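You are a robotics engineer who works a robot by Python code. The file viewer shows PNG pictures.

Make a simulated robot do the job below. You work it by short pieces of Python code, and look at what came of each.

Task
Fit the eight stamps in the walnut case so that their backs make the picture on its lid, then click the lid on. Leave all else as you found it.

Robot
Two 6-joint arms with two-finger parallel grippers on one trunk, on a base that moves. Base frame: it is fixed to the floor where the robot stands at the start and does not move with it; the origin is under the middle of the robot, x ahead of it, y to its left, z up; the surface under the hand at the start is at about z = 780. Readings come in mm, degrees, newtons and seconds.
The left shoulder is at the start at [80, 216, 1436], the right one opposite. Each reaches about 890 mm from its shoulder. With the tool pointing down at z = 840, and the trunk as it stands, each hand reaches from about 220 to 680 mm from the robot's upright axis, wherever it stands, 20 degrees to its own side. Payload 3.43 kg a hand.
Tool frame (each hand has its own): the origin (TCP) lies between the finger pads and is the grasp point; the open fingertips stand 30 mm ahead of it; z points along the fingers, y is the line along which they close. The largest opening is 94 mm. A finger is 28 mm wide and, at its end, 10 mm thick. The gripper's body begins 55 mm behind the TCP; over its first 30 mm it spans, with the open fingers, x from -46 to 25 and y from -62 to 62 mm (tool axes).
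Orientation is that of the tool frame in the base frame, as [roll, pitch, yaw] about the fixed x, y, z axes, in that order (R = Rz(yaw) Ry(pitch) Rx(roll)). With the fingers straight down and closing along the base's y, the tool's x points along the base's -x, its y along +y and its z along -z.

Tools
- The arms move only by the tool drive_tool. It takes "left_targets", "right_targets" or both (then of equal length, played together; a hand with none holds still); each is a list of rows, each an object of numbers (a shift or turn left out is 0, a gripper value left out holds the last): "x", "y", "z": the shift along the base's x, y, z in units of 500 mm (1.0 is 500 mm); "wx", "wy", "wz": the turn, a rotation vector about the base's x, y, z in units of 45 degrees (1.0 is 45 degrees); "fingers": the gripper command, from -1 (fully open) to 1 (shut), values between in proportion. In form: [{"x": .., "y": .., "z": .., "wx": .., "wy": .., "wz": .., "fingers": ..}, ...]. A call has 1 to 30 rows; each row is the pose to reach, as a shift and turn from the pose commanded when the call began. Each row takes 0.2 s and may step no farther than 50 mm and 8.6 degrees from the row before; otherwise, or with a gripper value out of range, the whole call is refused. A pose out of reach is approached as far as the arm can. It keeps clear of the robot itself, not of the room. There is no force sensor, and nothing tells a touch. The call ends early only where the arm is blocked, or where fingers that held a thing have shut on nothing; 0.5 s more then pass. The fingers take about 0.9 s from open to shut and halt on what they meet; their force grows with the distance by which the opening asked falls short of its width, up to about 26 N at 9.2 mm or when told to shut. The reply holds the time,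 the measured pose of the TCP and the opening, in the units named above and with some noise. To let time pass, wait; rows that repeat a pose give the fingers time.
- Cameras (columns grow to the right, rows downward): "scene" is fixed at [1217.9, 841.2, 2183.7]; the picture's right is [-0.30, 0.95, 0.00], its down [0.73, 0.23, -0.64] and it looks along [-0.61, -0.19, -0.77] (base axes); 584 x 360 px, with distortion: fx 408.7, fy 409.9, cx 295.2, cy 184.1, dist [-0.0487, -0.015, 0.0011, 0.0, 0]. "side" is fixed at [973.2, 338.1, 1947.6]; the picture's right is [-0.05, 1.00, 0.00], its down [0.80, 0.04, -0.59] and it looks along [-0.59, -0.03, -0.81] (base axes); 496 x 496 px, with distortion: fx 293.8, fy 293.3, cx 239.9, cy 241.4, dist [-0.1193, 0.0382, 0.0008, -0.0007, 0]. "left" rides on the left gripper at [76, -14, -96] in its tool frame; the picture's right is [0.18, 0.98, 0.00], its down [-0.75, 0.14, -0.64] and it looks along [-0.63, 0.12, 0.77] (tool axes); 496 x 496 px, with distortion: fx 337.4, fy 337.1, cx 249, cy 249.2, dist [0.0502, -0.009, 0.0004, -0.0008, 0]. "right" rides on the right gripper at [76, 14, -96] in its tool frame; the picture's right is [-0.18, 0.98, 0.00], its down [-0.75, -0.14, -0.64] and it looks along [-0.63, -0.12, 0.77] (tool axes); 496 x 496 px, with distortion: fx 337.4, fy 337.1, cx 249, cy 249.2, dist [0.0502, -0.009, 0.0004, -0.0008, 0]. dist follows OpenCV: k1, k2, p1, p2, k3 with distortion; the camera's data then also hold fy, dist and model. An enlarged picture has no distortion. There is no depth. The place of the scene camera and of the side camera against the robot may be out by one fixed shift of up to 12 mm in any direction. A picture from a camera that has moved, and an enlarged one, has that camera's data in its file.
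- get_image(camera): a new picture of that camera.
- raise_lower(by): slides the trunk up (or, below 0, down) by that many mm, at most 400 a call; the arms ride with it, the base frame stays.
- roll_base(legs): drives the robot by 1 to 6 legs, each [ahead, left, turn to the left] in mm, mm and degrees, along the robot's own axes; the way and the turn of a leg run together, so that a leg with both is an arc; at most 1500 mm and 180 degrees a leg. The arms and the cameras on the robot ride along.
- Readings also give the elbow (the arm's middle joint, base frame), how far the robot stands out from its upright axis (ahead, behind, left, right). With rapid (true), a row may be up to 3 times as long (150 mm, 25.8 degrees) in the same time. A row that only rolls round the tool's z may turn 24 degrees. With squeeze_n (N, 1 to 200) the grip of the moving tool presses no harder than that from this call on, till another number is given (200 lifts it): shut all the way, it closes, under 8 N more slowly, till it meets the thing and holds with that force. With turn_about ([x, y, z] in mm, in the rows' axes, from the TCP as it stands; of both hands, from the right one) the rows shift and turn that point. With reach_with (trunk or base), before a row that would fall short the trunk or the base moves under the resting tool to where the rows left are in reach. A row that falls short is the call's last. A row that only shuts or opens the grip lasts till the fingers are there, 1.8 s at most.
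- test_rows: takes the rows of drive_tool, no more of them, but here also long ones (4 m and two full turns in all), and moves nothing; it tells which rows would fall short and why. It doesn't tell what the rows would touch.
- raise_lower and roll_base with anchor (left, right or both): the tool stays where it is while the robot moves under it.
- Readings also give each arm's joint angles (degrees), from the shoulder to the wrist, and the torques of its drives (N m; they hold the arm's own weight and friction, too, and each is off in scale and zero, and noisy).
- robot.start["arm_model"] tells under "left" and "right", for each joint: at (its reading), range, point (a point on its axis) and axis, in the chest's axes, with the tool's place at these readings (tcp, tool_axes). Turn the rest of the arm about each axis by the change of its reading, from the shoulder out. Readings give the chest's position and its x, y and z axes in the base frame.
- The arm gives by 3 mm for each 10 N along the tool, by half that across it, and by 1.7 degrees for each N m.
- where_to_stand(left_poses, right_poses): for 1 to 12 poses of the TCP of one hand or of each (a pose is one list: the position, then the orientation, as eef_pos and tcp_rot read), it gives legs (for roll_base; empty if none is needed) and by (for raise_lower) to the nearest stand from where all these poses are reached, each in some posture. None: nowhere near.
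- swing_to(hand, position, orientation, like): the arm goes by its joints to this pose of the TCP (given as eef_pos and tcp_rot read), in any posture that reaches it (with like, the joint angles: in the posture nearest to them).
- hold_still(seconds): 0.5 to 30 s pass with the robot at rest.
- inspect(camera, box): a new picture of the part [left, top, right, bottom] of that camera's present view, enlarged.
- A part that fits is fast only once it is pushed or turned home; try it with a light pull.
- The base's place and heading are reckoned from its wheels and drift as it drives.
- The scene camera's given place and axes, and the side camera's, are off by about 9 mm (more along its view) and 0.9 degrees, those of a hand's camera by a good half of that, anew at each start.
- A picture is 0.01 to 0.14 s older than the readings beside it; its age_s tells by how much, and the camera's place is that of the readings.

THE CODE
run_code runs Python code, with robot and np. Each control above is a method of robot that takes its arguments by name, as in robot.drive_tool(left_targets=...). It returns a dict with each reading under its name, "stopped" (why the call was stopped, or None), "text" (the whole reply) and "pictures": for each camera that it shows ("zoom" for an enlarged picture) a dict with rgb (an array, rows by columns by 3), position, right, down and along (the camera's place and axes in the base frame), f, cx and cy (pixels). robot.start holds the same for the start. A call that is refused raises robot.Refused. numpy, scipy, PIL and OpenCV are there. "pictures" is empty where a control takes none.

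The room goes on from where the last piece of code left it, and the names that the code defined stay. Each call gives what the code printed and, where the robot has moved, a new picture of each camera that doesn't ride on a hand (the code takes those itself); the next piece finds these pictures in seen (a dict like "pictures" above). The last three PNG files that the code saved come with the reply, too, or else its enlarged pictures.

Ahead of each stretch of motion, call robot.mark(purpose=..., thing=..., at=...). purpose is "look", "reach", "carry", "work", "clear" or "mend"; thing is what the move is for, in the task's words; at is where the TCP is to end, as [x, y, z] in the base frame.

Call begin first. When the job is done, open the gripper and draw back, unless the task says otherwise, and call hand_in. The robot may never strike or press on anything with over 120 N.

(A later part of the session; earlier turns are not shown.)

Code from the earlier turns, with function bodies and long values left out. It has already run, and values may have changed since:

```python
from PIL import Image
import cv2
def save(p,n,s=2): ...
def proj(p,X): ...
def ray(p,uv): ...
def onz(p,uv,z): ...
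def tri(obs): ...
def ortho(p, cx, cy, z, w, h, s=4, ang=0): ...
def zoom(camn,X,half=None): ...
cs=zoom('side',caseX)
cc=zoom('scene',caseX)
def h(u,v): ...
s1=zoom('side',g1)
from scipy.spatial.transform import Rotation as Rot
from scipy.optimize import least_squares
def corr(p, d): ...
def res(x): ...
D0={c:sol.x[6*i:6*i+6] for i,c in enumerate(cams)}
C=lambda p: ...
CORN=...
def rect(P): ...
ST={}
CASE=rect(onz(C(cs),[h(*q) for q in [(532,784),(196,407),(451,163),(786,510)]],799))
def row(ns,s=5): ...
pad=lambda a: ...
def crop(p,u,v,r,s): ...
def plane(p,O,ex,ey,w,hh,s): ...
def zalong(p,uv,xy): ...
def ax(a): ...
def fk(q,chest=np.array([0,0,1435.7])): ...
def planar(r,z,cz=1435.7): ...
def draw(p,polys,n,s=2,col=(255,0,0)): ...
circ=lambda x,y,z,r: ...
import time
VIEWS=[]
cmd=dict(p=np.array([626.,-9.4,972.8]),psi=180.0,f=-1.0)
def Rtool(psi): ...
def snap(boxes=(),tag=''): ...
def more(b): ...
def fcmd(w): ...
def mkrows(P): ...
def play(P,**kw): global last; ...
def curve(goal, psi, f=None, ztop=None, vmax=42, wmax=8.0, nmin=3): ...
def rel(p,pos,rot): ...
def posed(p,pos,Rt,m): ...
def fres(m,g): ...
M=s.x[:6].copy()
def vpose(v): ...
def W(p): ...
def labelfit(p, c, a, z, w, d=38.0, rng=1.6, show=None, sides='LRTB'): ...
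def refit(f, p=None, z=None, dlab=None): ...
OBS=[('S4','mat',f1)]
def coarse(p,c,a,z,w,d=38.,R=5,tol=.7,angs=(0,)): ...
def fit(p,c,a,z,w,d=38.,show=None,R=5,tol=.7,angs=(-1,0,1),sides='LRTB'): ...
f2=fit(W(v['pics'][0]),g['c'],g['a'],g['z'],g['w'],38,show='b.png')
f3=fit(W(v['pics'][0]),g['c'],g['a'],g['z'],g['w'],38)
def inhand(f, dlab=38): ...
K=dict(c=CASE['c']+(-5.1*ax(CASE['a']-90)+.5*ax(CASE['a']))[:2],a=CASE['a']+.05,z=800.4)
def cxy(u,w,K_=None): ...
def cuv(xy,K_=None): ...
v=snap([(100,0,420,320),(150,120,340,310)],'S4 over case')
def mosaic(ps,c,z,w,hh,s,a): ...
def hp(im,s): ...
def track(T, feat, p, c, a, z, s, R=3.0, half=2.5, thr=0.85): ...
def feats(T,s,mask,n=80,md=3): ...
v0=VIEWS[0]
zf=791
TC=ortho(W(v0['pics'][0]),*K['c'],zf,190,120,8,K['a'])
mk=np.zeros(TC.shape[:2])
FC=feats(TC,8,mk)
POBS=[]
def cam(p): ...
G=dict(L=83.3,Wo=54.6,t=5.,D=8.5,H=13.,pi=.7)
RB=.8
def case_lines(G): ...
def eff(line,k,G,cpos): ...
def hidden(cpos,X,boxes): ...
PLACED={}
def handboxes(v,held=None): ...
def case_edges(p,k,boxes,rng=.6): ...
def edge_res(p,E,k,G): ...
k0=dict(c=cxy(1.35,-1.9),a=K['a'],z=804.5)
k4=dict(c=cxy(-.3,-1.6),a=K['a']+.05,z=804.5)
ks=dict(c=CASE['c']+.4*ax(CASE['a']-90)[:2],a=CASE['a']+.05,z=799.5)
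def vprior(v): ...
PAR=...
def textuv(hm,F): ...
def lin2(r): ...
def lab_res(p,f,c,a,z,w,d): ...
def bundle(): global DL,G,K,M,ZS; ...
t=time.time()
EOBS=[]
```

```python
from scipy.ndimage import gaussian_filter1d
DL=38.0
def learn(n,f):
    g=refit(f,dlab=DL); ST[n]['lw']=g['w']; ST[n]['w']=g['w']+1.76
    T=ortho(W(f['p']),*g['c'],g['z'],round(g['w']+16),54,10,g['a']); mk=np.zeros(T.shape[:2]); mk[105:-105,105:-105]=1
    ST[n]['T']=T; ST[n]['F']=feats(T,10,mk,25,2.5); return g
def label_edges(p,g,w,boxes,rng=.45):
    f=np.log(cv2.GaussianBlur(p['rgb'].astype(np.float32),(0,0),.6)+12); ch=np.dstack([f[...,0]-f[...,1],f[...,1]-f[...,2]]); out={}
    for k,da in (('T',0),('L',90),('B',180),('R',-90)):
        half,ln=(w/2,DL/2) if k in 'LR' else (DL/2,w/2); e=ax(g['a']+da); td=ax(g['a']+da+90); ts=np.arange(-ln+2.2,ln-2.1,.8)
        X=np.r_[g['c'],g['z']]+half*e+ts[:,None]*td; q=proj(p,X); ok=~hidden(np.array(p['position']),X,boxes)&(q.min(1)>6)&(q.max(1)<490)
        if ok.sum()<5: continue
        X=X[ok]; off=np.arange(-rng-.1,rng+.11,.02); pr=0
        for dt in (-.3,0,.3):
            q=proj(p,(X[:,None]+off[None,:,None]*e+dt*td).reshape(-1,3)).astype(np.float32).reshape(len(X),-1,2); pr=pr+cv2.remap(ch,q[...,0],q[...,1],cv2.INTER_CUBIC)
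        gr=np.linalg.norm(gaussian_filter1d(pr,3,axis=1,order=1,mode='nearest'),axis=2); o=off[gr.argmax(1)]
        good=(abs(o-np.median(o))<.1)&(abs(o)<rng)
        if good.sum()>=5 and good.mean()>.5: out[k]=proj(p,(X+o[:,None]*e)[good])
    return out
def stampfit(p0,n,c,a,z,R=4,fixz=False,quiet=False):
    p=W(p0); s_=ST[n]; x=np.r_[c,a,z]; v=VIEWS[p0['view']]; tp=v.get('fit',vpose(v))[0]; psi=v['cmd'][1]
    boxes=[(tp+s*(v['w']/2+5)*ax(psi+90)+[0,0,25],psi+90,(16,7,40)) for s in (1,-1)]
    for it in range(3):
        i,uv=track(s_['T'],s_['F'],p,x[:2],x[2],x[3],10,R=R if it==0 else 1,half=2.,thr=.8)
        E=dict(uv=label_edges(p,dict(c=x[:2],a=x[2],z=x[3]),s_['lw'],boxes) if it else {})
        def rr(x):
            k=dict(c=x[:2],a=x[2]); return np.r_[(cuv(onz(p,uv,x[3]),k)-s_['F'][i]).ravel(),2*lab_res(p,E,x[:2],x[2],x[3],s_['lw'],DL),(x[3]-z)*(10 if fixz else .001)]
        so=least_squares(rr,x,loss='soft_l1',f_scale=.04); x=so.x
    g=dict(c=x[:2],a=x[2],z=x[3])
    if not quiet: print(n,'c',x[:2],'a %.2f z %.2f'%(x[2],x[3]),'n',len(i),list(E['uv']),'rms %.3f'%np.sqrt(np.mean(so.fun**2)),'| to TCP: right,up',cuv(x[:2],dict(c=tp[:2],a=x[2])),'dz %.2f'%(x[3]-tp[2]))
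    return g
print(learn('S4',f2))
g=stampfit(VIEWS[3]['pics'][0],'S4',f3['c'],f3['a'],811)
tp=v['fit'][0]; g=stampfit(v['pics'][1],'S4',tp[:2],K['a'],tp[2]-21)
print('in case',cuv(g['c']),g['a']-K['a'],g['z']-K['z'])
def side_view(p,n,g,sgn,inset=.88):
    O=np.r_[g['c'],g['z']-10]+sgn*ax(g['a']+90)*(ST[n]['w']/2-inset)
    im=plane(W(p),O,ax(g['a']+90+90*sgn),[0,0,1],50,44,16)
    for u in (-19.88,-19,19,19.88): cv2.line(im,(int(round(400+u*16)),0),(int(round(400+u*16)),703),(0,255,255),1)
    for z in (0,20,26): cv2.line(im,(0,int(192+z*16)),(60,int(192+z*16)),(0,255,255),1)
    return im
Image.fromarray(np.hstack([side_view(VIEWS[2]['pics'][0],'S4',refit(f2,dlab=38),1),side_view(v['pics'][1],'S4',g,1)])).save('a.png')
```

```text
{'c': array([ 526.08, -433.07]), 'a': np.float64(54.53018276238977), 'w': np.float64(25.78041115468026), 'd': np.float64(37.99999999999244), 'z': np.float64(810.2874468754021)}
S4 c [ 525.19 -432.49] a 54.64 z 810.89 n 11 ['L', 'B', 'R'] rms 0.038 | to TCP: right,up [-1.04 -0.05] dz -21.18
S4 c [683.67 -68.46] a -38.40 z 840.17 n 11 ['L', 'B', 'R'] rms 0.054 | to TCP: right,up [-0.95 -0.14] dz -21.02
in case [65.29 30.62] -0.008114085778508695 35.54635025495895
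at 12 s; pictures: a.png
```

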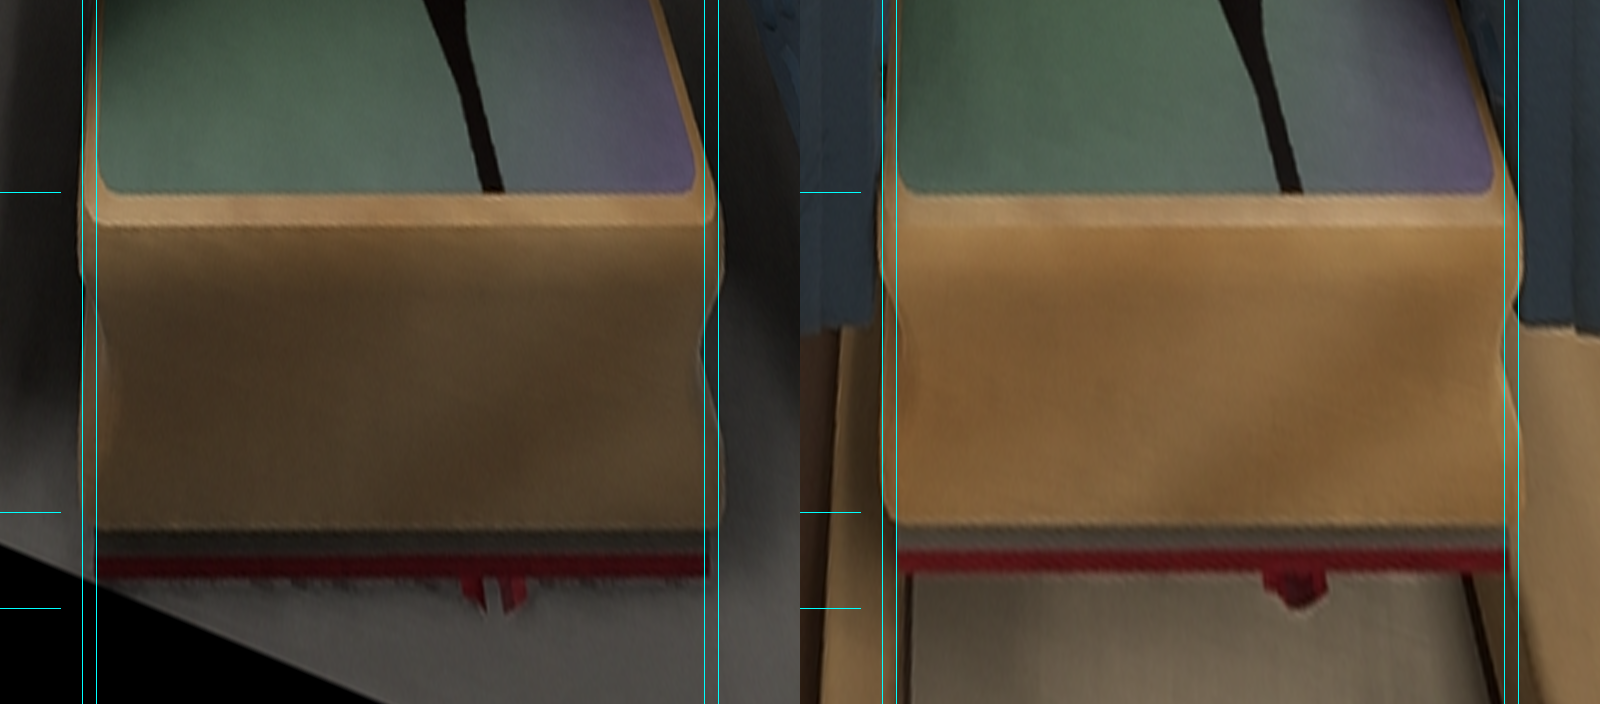

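```python
def overlay(ps,k,u,w_,W_,H_,s,z=None,stamps=(),dz=0):
    z=k['z']+dz if z is None else z
    im=mosaic(ps,cxy(u,w_,k),z,W_,H_,s,k['a']).copy(); cpos=np.array(ps[0]['position'])
    def line(A,B,col):
        o=[]
        for X in (A,B):
            X=np.array(X); Y=cpos+(X-cpos)*(z-cpos[2])/(X[2]-cpos[2]); q=cuv(Y,k); o.append((int(round((W_/2+q[0]-u)*s*16)),int(round((H_/2-q[1]+w_)*s*16))))
        n=max(1,int(np.hypot(o[0][0]-o[1][0],o[0][1]-o[1][1])/16/40))
        for j in range(n):
            a_,b_=[tuple(int(x) for x in np.array(o[0])+(np.array(o[1])-o[0])*t) for t in (j/n,(j+.45)/n)]; cv2.line(im,a_,b_,col,1,cv2.LINE_AA,4)
    for n,l in case_lines(G).items():
        x,zz=eff(l,k,G,cpos); e=[(x,-55),(x,55)] if l[0]==0 else [(-88,x),(88,x)]
        line(*[np.r_[cxy(*q,k),zz] for q in e],(255,0,0) if l[3]=='top' else (0,90,255))
    return im
Image.fromarray(overlay([W(p) for p in v['pics']],K,62,-28,64,64,15)).save('a.png')
Image.fromarray(overlay([W(p) for p in v0['pics']],K,62,-28,64,64,15)).save('b.png')
Image.fromarray(overlay([W(p) for p in v0['pics']],K,-62,28,64,64,15)).save('c.png')
```

```text
at 12 s; pictures: a.png, b.png, c.png
```

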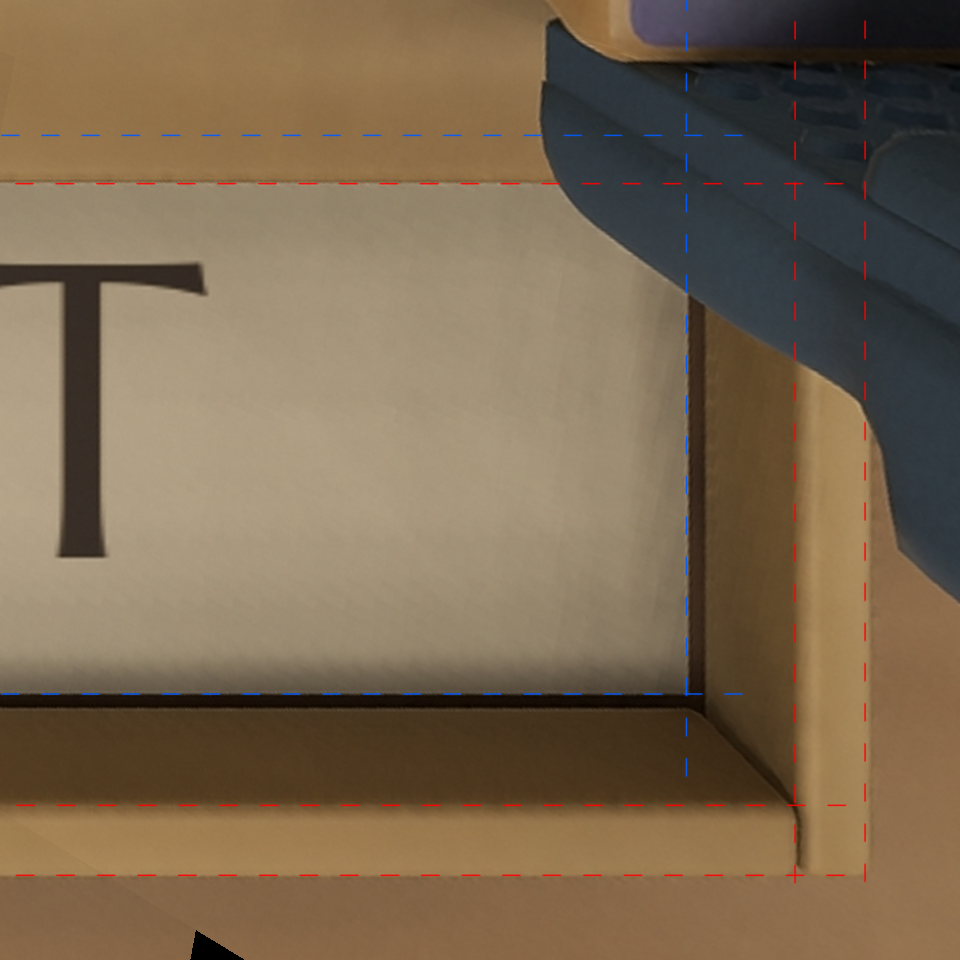

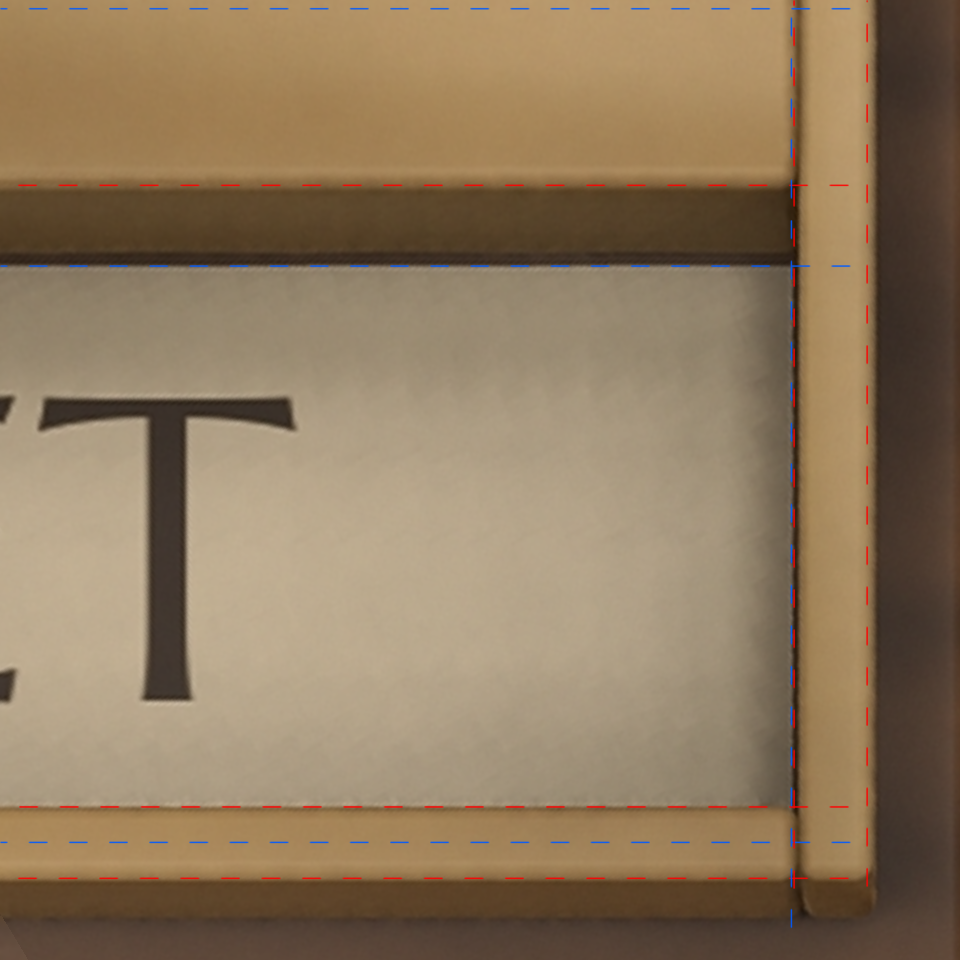

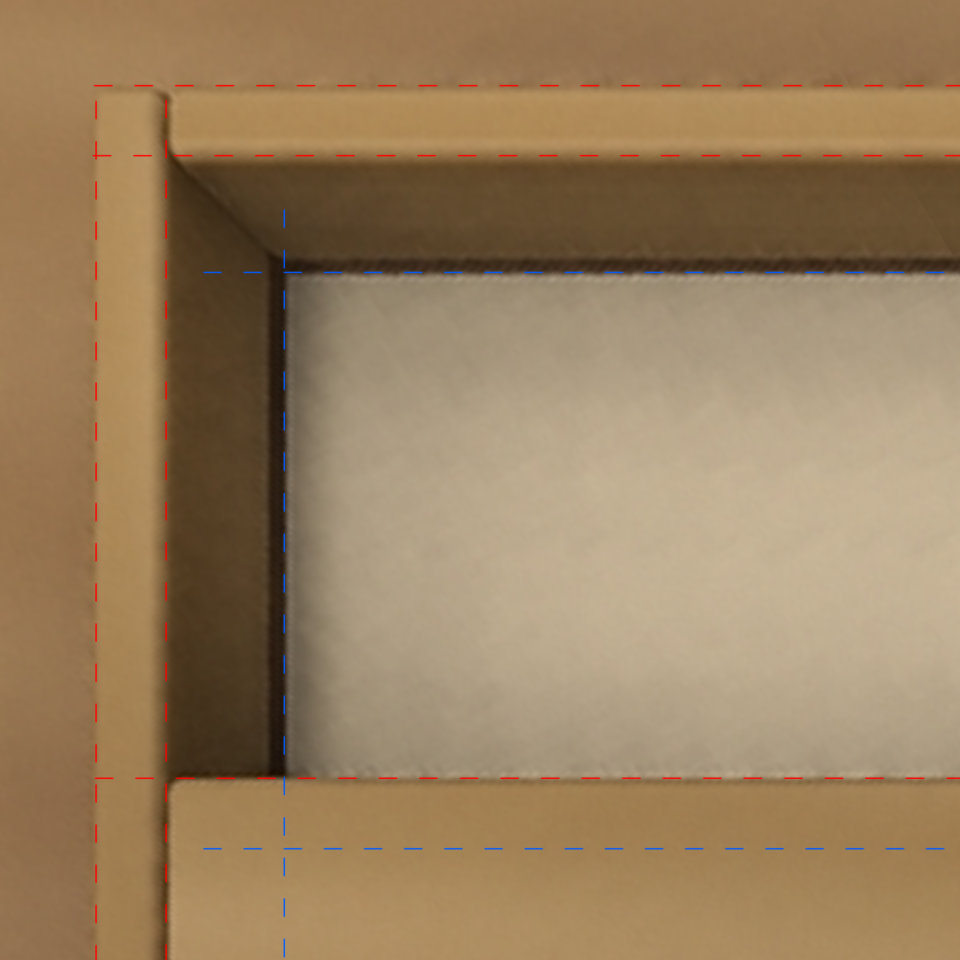

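```python
EOBS=[]
for vv,held in ((v0,None),(v,'S4')):
    for p in vv['pics']: EOBS.append((p,case_edges(W(p),K,handboxes(vv,held),.6)))
for p in (cs,cc): EOBS.append((p,case_edges(C(p),K,[],.8)))
bundle()
def casefit(v,held,k=None,rng=.7,quiet=False):
    k=dict(k or K); x0=np.r_[k['c'],k['a'],k['z']]; bx=handboxes(v,held); ps=[W(p) for p in v['pics']]; FT=textuv(PAR['hom'],FC)
    for it in range(3):
        TX=[]
        for p,p0 in zip(ps,v['pics']):
            i,uv=track(TC,FC,p,k['c'],k['a'],k['z']-G['H'],8,R=3.5,thr=.88)
            if len(i):
                ok=~hidden(p['position'],onz(p,uv,k['z']-G['H']),bx)
                if ok.sum()>1: TX.append((p,i[ok],uv[ok],p0))
        ED=[(p,case_edges(p,k,bx,rng if it<2 else .45),p0) for p,p0 in zip(ps,v['pics'])] if (it or not TX) else []
        def rr(x):
            kk=dict(c=x[:2],a=x[2],z=x[3]); o=list((x-x0)/[2,2,1,1])
            for p,i,uv,_ in TX: o+=list((cuv(onz(p,uv,x[3]-G['H']),kk)-FT[i]).ravel()/(.06*max(1,np.sqrt(len(i)/6))))
            for p,E,_ in ED:
                for r in edge_res(p,E,kk,G).values(): o+=list(np.array(lin2(r))/.1)
            return np.array(o)
        so=least_squares(rr,np.r_[k['c'],k['a'],k['z']],loss='cauchy',f_scale=1.5); x=so.x; k=dict(c=x[:2],a=x[2],z=x[3])
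    v['TX']=[('text',p0,i,uv) for _,i,uv,p0 in TX]; v['ED']=[(p0,E) for _,E,p0 in ED]; v['k']=k
    if not quiet:
        e={}
        for p,E,_ in ED:
            for n,r in edge_res(p,E,k,G).items(): e.setdefault(n,[]).append(r.mean())
        print('case vs K',cuv(k['c']),'da %.2f dz %.2f'%(k['a']-K['a'],k['z']-K['z']),'text',sum(len(t[1]) for t in TX),'rms %.2f'%np.sqrt(np.mean(so.fun**2)),{n:round(float(np.mean(r)),2) for n,r in e.items()})
    return k
CB=[(150,120,340,310),(0,0,170,170),(150,0,330,180),(310,0,496,186),(20,100,200,280),(300,100,480,280)]
def measure(n,tag='',dz=-21,held=True,new=True,k=None):
    v=snap(CB,n+' '+tag) if new else VIEWS[-1]; v.setdefault('fit',vprior(v)); tp=v['fit'][0]
    k=casefit(v,n,k); g=stampfit(v['pics'][0],n,tp[:2],k['a'],tp[2]+dz); v['g']=g
    print('IN CASE u,v',cuv(g['c'],k),'da %.2f top over rim %.2f'%(g['a']-k['a'],g['z']-k['z']),'| case in cmd frame',k['c']-tp[:2]+cmd['p'][:2],round(k['z']-tp[2]+cmd['p'][2],2))
    return g,k
def at(g,k,u,w,top):
    # commanded pose that takes the held stamp to (u,w) in the case, its back `top` over the rim
    return np.r_[cmd['p'][:2]+cxy(u,w,k)-g['c'],cmd['p'][2]+k['z']+top-g['z'],cmd['psi']+k['a']-g['a'],cmd['f']]
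k=casefit(v,'S4'); tp=v['fit'][0]; g=stampfit(v['pics'][1],'S4',tp[:2],K['a'],tp[2]-21)
VR=(G['Wo']-G['t']+G['D'])/2
play([at(g,k,66.5,VR+.3,32),at(g,k,67,VR,29),at(g,k,67,VR,27.7)])
g,k=measure('S4')
```

```text
m [ 0.42  0.82  3.56 -0.01 -0.36 -0.18] +- [0.38 0.25 0.6  0.08 0.09 0.08]
g [ 0.49 13.65 29.97] +- [0.17 0.08 0.3 ]
side [-3.08 -5.04  6.3   0.67 -0.27  0.55] +- [4.35 4.59 4.3  0.21 0.19 0.14]
scene [-1.55  3.03 -0.34  0.23 -0.32 -0.34] +- [4.37 3.98 5.83 0.13 0.14 0.1 ]
k [700.27   1.78 -38.4  804.73] +- [0.49 0.48 0.1  0.91]
G [83.1  54.7   5.19  8.48 11.37  0.44] +- [0.31 0.2  0.03 0.04 0.06 0.03]
hom [-0.59 -0.24 -0.56  0.04 -0.72  0.77  0.11 -0.01] +- [0.37 0.07 0.06 0.06 0.36 0.02 0.14 0.14]
sz [810.5   37.95] +- [2.53 0.67]
0 [ 0.27  0.09  0.19  0.08 -0.01  0.  ]
1 [0.28 0.12 0.01 0.01 0.   0.01]
2 [-0.28 -0.12 -0.01  0.01 -0.02 -0.01]
4 [-0.25 -0.08 -0.19  0.05  0.05  0.  ]
S4 [ 526.   -432.99   54.51   25.78] +- [1.09 1.08 0.11 0.45]
{'fing': (17, 0.78), 'm': (6, 0.69), 'fix': (12, 0.56), 'views': (24, 0.35), 'text': (602, 0.26), 'edge': (154, 0.8), 'lab': (16, 0.25)}
case vs K [-0.01  0.  ] da 0.00 dz 0.02 text 48 rms 0.56 {'oT': -0.01, 'dT': -0.13, 'pT': -0.01, 'qT': 0.07, 'dB': 0.07, 'oB': -0.05, 'iB': 0.02, 'pB': 0.02}
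S4 c [683.82 -68.28] a -38.39 z 840.40 n 11 ['L', 'B', 'R'] rms 0.050 | to TCP: right,up [-1.07 -0.15] dz -20.87
rows 3 stopped None cmd [678.87 -71.18 854.06] 51.59 err [ 2.23  0.08 -0.16] [-179.9, 0.2, 51.4] w 39.2 
   q [-1.2, 8.8, 0.0, 83.3, -0.1, -92.3, 129.7] tq [-0.2, 17.77, 0.29, 8.01, -0.05, 0.18, -0.02] chest [189.9, 137.1, 1436.1]
case vs K [0.38 0.57] da -0.01 dz 0.45 text 35 rms 0.74 {'oT': -0.02, 'dT': -0.14, 'qT': 0.09, 'dB': 0.07, 'oB': -0.05, 'iB': 0.01, 'pB': 0.02, 'pT': -0.03}
S4 c [680.94 -69.78] a -38.31 z 833.42 n 11 ['L', 'B', 'R'] rms 0.051 | to TCP: right,up [-1.07 -0.16] dz -20.84
IN CASE u,v [67.7  28.75] da 0.10 top over rim 28.24 | case in cmd frame [698.95   0.67] 804.98
at 13 s; pictures: scene, side, 073_zoom.png, 074_zoom.png, 075_zoom.png
```

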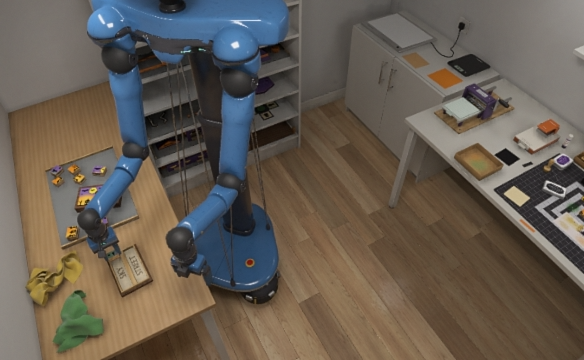

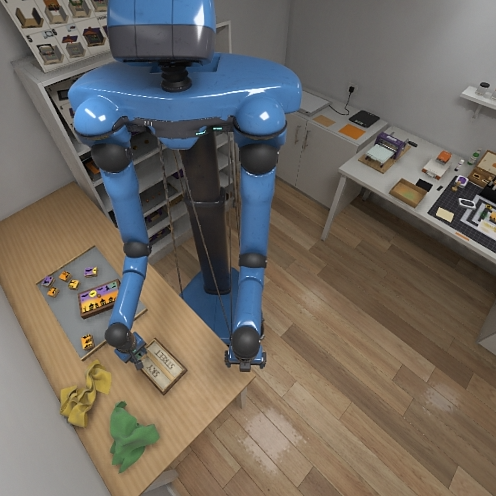

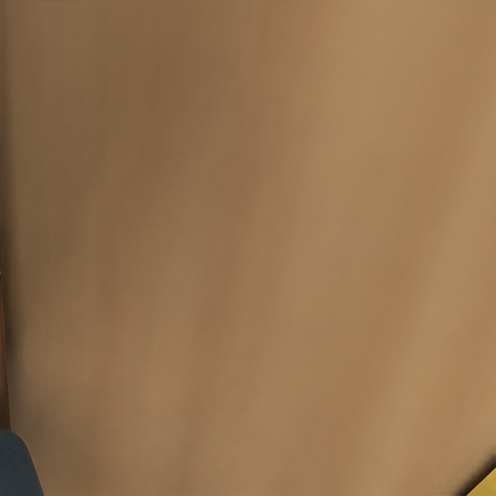

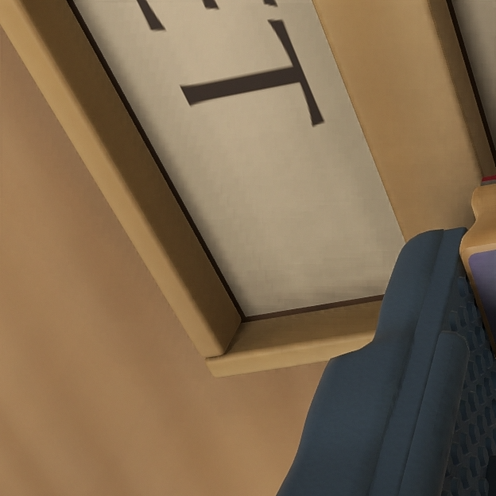

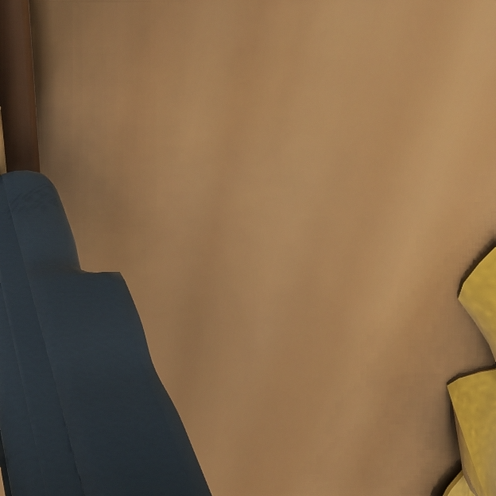

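```python
import inspect as _i
def handboxes(v,held=None):
    tp,Rt=v.get('fit',vpose(v)); psi=v['cmd'][1]; b=[]
    for s in (1,-1):
        b.append((tp+s*(v['w']/2+5)*ax(psi+90)+[0,0,10],psi+90,(15.5,6.5,41))); b.append((tp+s*(v['w']/2+7.5)*ax(psi+90)+[0,0,32],psi+90,(16,10.5,42)))
    b.append((tp+[0,0,70]-10*ax(psi),psi+90,(38,70,17)))
    if held: b.append((tp+[0,0,-34],psi+90,(ST[held]['w']/2+2.5,22,14.5)))
    for n,q in PLACED.items():
        if n!=held: b.append((np.r_[cxy(*q),K['z']+14.5-13],K['a'],(ST[n]['w']/2+1,21,13.8)))
    return b
play([at(g,k,67.5,VR,25),at(g,k,67.6,VR,21),at(g,k,67.9,VR,17.5),at(g,k,68.7,VR,15.6),at(g,k,69.4,VR,15)])
g,k=measure('S4'); save(VIEWS[-1]['full'],'a.png')
```

```text
rows 5 stopped None cmd [678.01 -72.66 840.82] 51.49 err [ 1.39 -0.64 -0.22] [-179.9, 0.2, 51.4] w 39.2 
   q [-0.9, 8.9, 0.0, 80.9, -0.1, -89.9, 129.5] tq [-0.03, 16.78, 0.27, 7.71, -0.08, 0.21, 0.0] chest [190.0, 137.1, 1436.1]
case vs K [0.39 0.75] da -0.04 dz -0.11 text 34 rms 0.83 {'oT': -0.01, 'dT': -0.12, 'qT': 0.11, 'oB': -0.08, 'iB': 0.0, 'dB': 0.07, 'pB': 0.02, 'pT': -0.02, 'oR': 0.07, 'iR': -0.13, 'pR': -0.14}
S4 c [680.63 -71.44] a -38.30 z 820.15 n 11 ['L', 'B', 'R'] rms 0.052 | to TCP: right,up [-1.07 -0.15] dz -20.85
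IN CASE u,v [69.16 29.39] da 0.14 top over rim 15.53 | case in cmd frame [698.53   0.72] 804.44
at 15 s; pictures: scene, side, a.png
```

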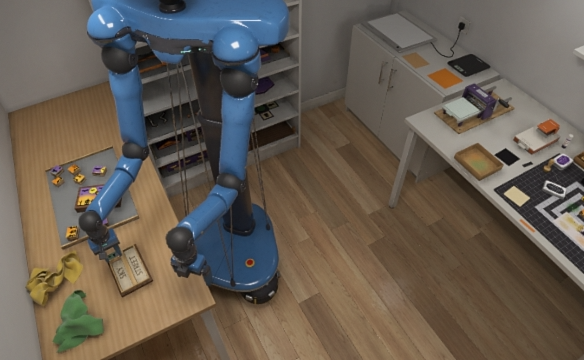

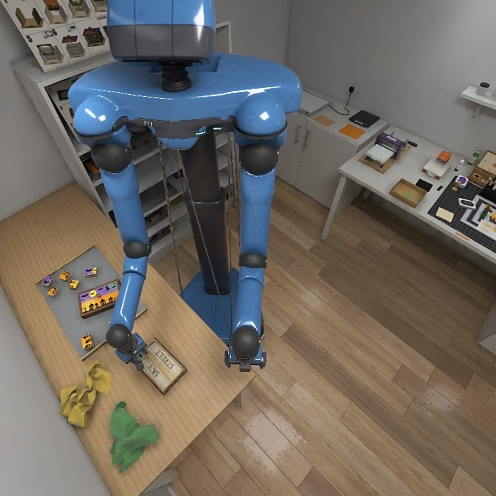

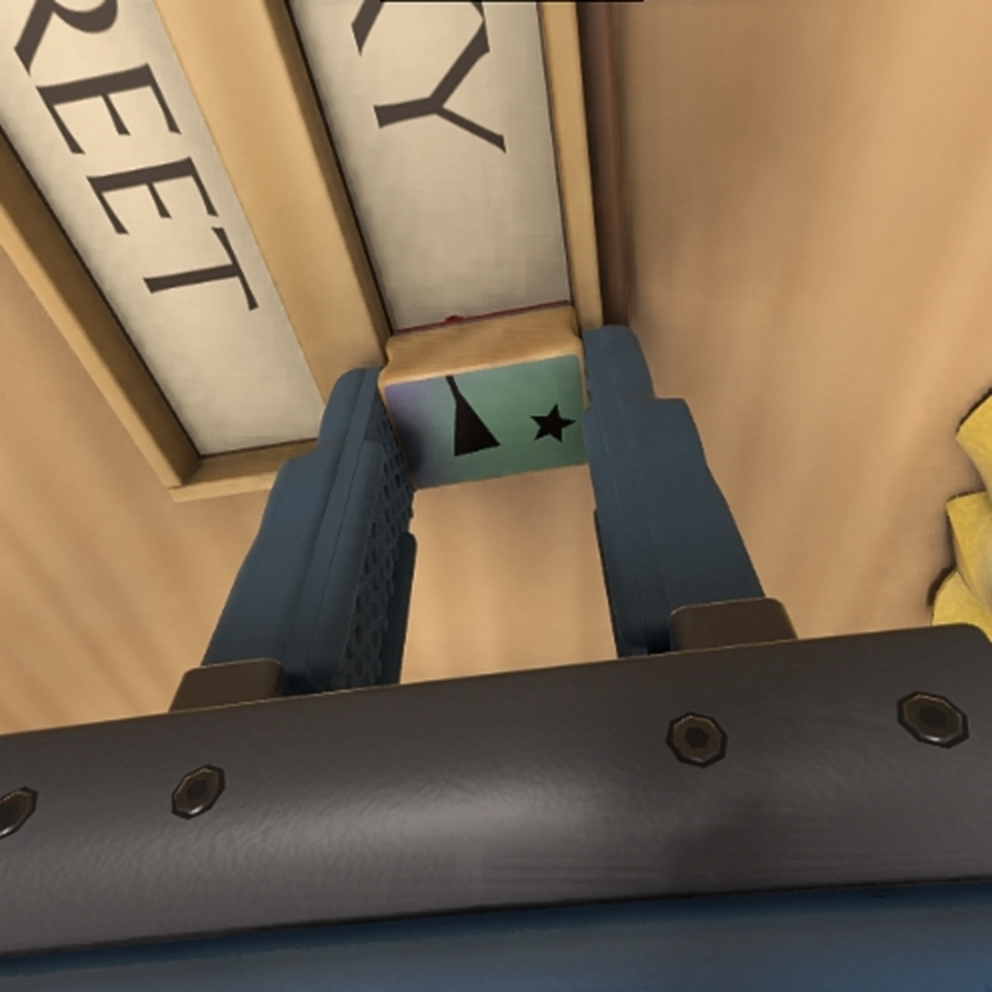

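```python
q=at(g,k,69.7,VR+.1,14.2)
play([q,np.r_[q[:4],fcmd(46)]])
g,k=measure('S4'); save(VIEWS[-1]['pics'][0],'a.png')
PLACED['S4']=cuv(g['c'],k)
# label widths of the others, from the fixed camera
for n,(p,cn) in CORN.items():
    if n=='S4': continue
    ST[n].update(rect(onz(C(p),[h(*q) for q in cn],ZS))); print(n,{a:np.round(b,1) for a,b in ST[n].items()})
print('S4 by side cam',rect(onz(C(s1),[h(*q) for q in CORN['S4'][1]],ZS)))
```

```text
rows 2 stopped None cmd [677.44 -72.89 839.49] 51.34 err [ 3.16 -1.01 -0.79] [-180.0, 0.2, 51.4] w 48.6 
   q [-0.9, 8.8, 0.0, 80.7, -0.1, -89.6, 129.4] tq [-0.12, 17.31, 0.34, 7.97, -0.04, 0.08, -0.04] chest [190.0, 137.1, 1436.1]
case vs K [0.02 1.51] da -0.11 dz -0.72 text 32 rms 0.62 {'oT': -0.03, 'dT': -0.13, 'qT': 0.1, 'oB': -0.07, 'iB': 0.01, 'dB': 0.06, 'pB': 0.03, 'pT': -0.04}
S4 c [680.44 -71.26] a -38.53 z 816.26 n 11 ['T', 'L', 'B', 'R'] rms 0.047 | to TCP: right,up [-1.33 -0.7 ] dz -22.16
IN CASE u,v [69.48 28.46] da -0.02 top over rim 12.24 | case in cmd frame [698.71   0.67] 805.08
S1 {'c': array([ 309.9, -403.5]), 'a': np.float64(-167.1), 'w': np.float64(55.8), 'd': np.float64(39.2)}
S2 {'c': array([ 549. , -213.1]), 'a': np.float64(-136.9), 'w': np.float64(33.9), 'd': np.float64(38.6)}
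S3 {'c': array([ 373.2, -597.1]), 'a': np.float64(82.6), 'w': np.float64(46.7), 'd': np.float64(38.3)}
T1 {'c': array([ 381.5, -460.9]), 'a': np.float64(85.0), 'w': np.float64(38.4), 'd': np.float64(39.3)}
T2 {'c': array([ 636. , -305.3]), 'a': np.float64(-61.7), 'w': np.float64(52.1), 'd': np.float64(39.7)}
T3 {'c': array([ 423.9, -548.1]), 'a': np.float64(-13.3), 'w': np.float64(31.0), 'd': np.float64(39.7)}
T4 {'c': array([ 340.9, -521.6]), 'a': np.float64(-18.8), 'w': np.float64(42.1), 'd': np.float64(39.7)}
S4 by side cam {'c': array([ 525.58, -431.77]), 'a': np.float64(54.55835704091069), 'w': np.float64(27.48940054639841), 'd': np.float64(39.956481412291964)}
at 16 s; pictures: scene, side, a.png
```

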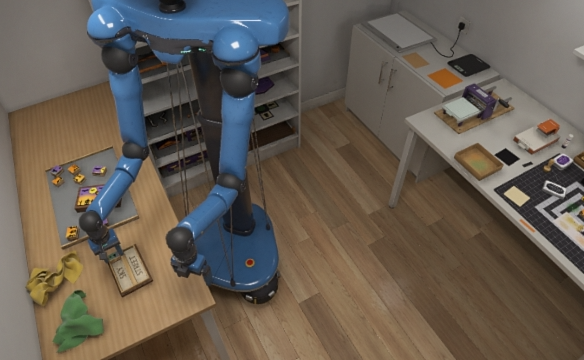

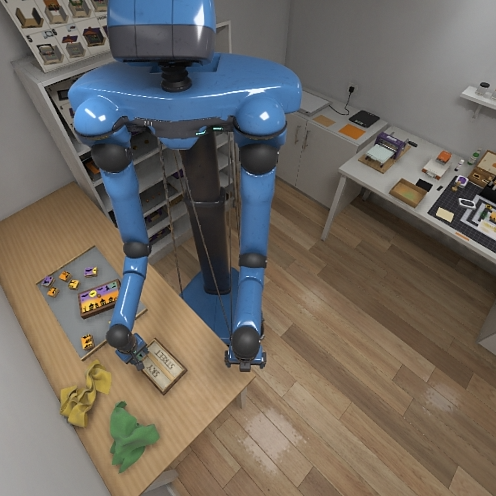

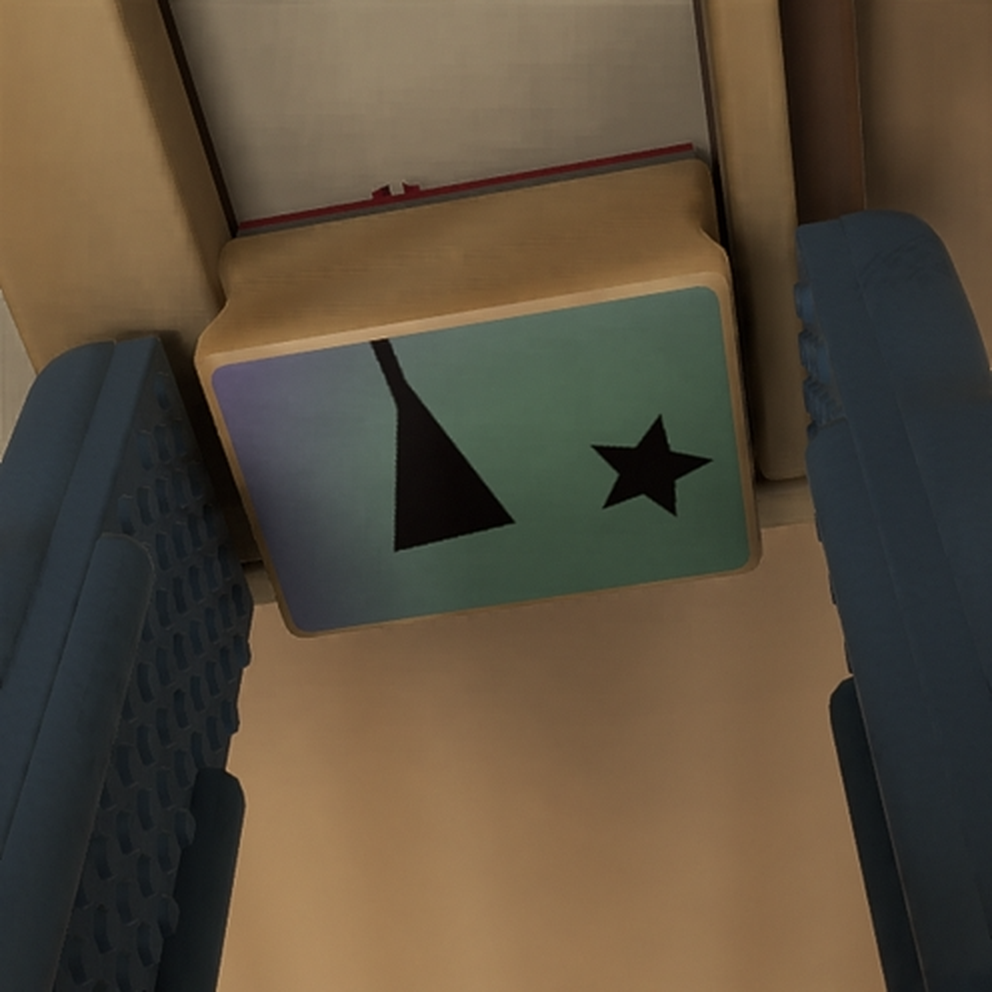

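```python
OFF=np.array([1.2,.6])
NAME=dict(S1='bat stamp',S2='moon stamp',S3='witch stamp',S4='green star stamp',T1='tree stamp',T2='three houses stamp',T3='two half houses stamp',T4='fence stamp')
def approach(n,psi,ztop=(935,910),w=51):
    c=ST[n]['c']+[.4,-1.2]
    robot.mark(purpose='reach',thing=NAME[n],at=[float(c[0]),float(c[1]),832.])
    P=curve([*(c-OFF),860],psi,fcmd(w),ztop=ztop); print(P[[0,1,2,3,-4,-3,-2,-1],:4].round(0).tolist())
    t=robot.test_rows(right_targets=mkrows(P))['text']
    if 'every row' not in t: print(t); return
    play(P); return look(n)
def look(n):
    v=snap([(135,80,355,300),(0,0,496,330)],n+' hover'); v['fit']=vprior(v); save(v['full'],'a.png')
    f=fit(W(v['pics'][0]),ST[n]['c'],ST[n]['a'],ZS,ST[n]['w']-1.6,38,show='b.png',tol=.9,angs=(-2,-1,0,1,2)); v['f']=f
    g=refit(f,dlab=DL); print(g,'to TCP',g['c']-v['fit'][0][:2]); return g
g=approach('S3',ST['S3']['a']+90)
```

```text
[[677.0, -73.0, 853.0, 51.0], [674.0, -78.0, 880.0, 53.0], [658.0, -106.0, 903.0, 59.0], [639.0, -140.0, 912.0, 67.0], [403.0, -547.0, 900.0, 161.0], [383.0, -580.0, 891.0, 168.0], [373.0, -598.0, 874.0, 172.0], [372.0, -599.0, 860.0, 173.0]]
rows 19 stopped None cmd [ 372.43 -598.91  860.  ] 172.64 err [2.57 0.91 0.4 ] [180.0, 0.3, 172.7] w 51.7 
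   q [78.8, 31.3, 0.0, 50.7, 0.2, -81.9, -71.6] tq [-0.57, 25.54, 0.22, 7.95, -0.14, 0.04, 0.03] chest [190.1, 137.1, 1436.1]
label c [ 375.49 -596.84] a 81.36 w 44.82 d 37.93 rms 0.021 {'L': 26, 'R': 29, 'T': 40, 'B': 40}
{'c': array([ 375.52, -596.85]), 'a': np.float64(81.36481002953136), 'w': np.float64(44.83843142259825), 'd': np.float64(37.950626783804374), 'z': np.float64(810.4331684591374)} to TCP [0.91 0.98]
at 20 s; pictures: scene, side, a.png, b.png
```

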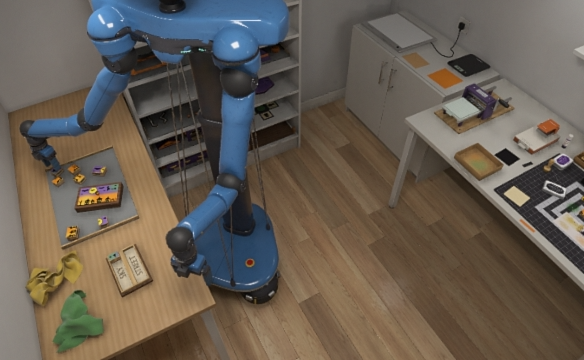

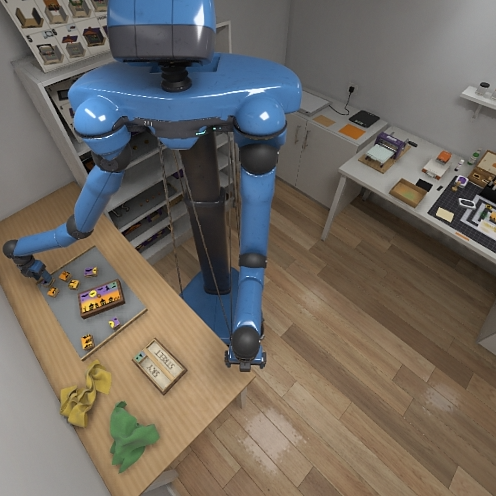

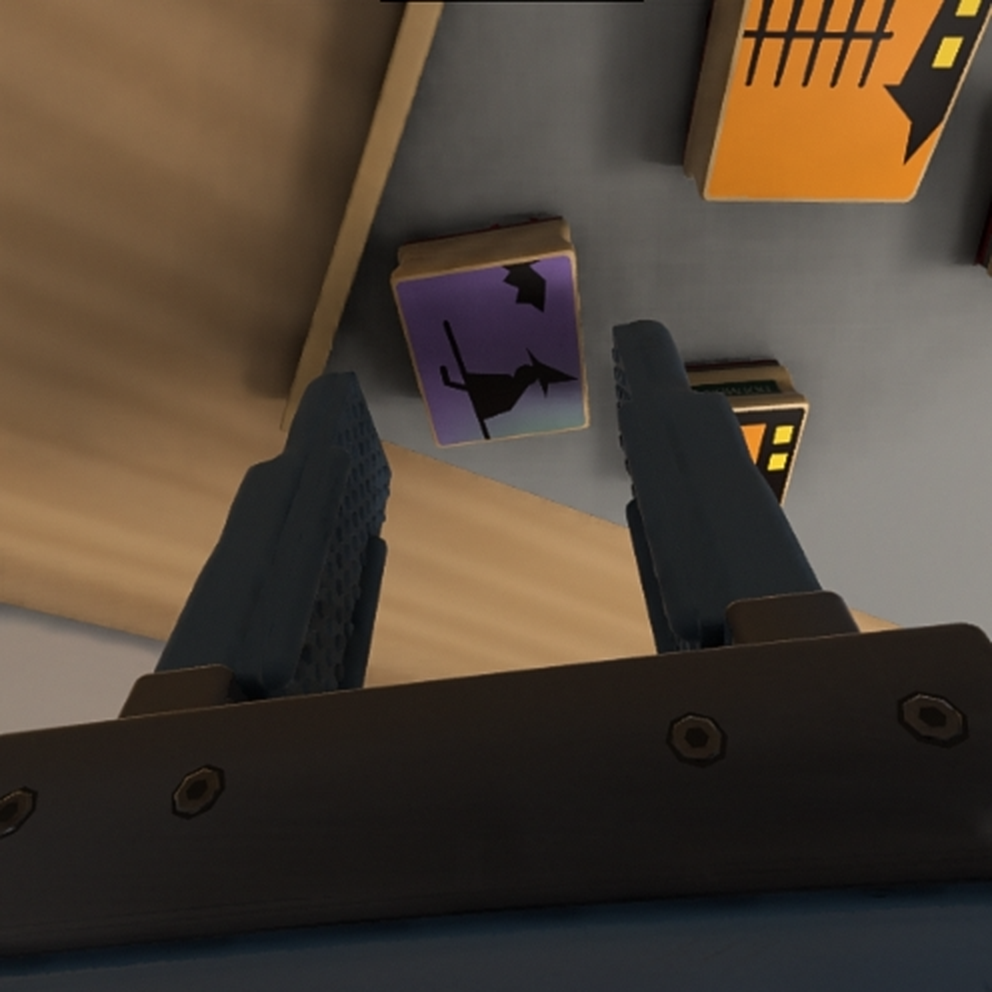

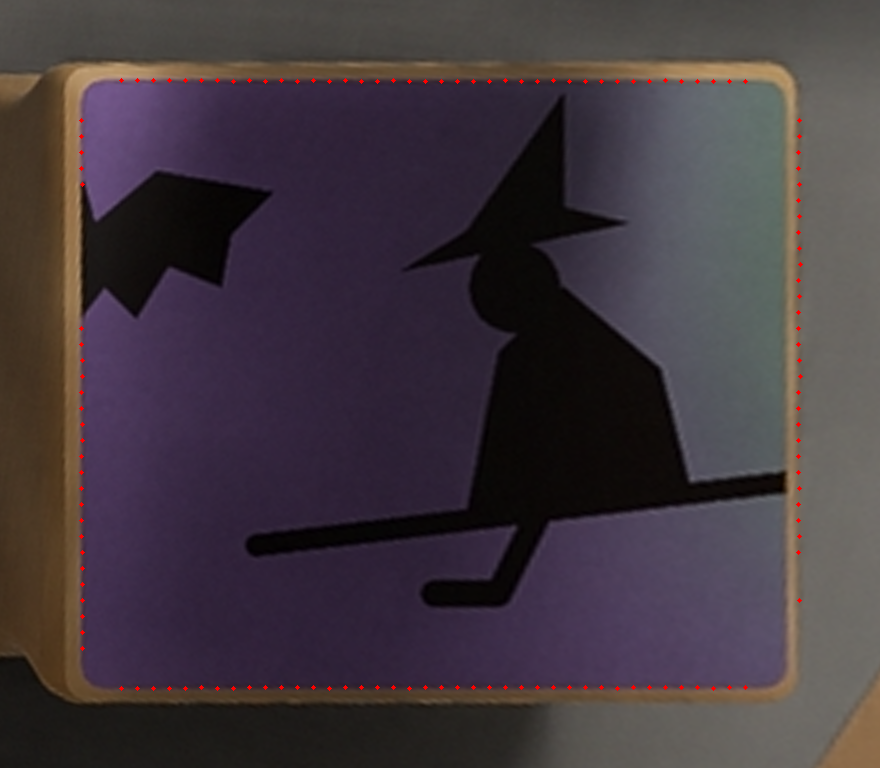

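```python
v=VIEWS[-1]
def relabel(n,w):
    v=VIEWS[-1]; f=v['f']; f=fit(W(v['pics'][0]),f['c'],f['a'],ZS,w,f['d'],show='b.png',tol=.25,angs=(0,)); v['f']=f; return f
relabel('S3',44.0)
def grasp(n,du=0):
    v=VIEWS[-1]; f=v['f']; g=learn(n,f); OBS.append((n,'mat',f)); tp=v['fit'][0]
    da=(g['a']+90-Rot.from_matrix(v['fit'][1]).as_euler('xyz',degrees=True)[2]+90)%180-90
    goal=np.r_[cmd['p'][:2]+g['c']+du*ax(g['a']-90)[:2]-tp[:2],cmd['p'][2]+g['z']+21.5-tp[2]]
    P=list(curve(goal,cmd['psi']+da,ztop=(cmd['p'][2]-2,goal[2]+14),vmax=14)); P.append(np.r_[P[-1][:4],1.])
    play(P)
    v=snap([CB[0]],n+' closed'); v['fit']=vprior(v); g=stampfit(v['pics'][0],n,g['c'],g['a'],g['z']); tp=v['fit'][0]
    ST[n]['hand']=(cuv(g['c'],dict(c=tp[:2],a=g['a'])),g['z']-tp[2],(g['a']+90-cmd['psi']+90)%180-90); save(v['full'],'a.png'); print(ST[n]['hand'],'width',ST[n]['w'])
grasp('S3')
```

```text
label c [ 375.04 -596.77] a 81.38 w 43.91 d 37.93 rms 0.021 {'L': 26, 'R': 32, 'T': 40, 'B': 40}
rows 6 stopped None cmd [ 372.88 -597.86  831.79] 171.31 err [ 2.22 -0.14 -1.09] [-180.0, 0.2, 171.4] w 39.2 
   q [78.7, 33.7, 0.0, 41.0, 0.2, -74.6, -70.1] tq [-0.14, 27.47, 0.24, 6.98, -0.07, 0.16, -0.02] chest [189.9, 136.9, 1436.1]
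S3 c [ 374.37 -597.68] a 81.45 z 810.46 n 19 ['T', 'L', 'B', 'R'] rms 0.027 | to TCP: right,up [-0.34 -0.22] dz -20.40
(array([-0.34, -0.22]), np.float64(-20.403505180063576), np.float64(0.14079354192850246)) width 45.684912774917144
at 22 s; pictures: scene, side, b.png, a.png
```

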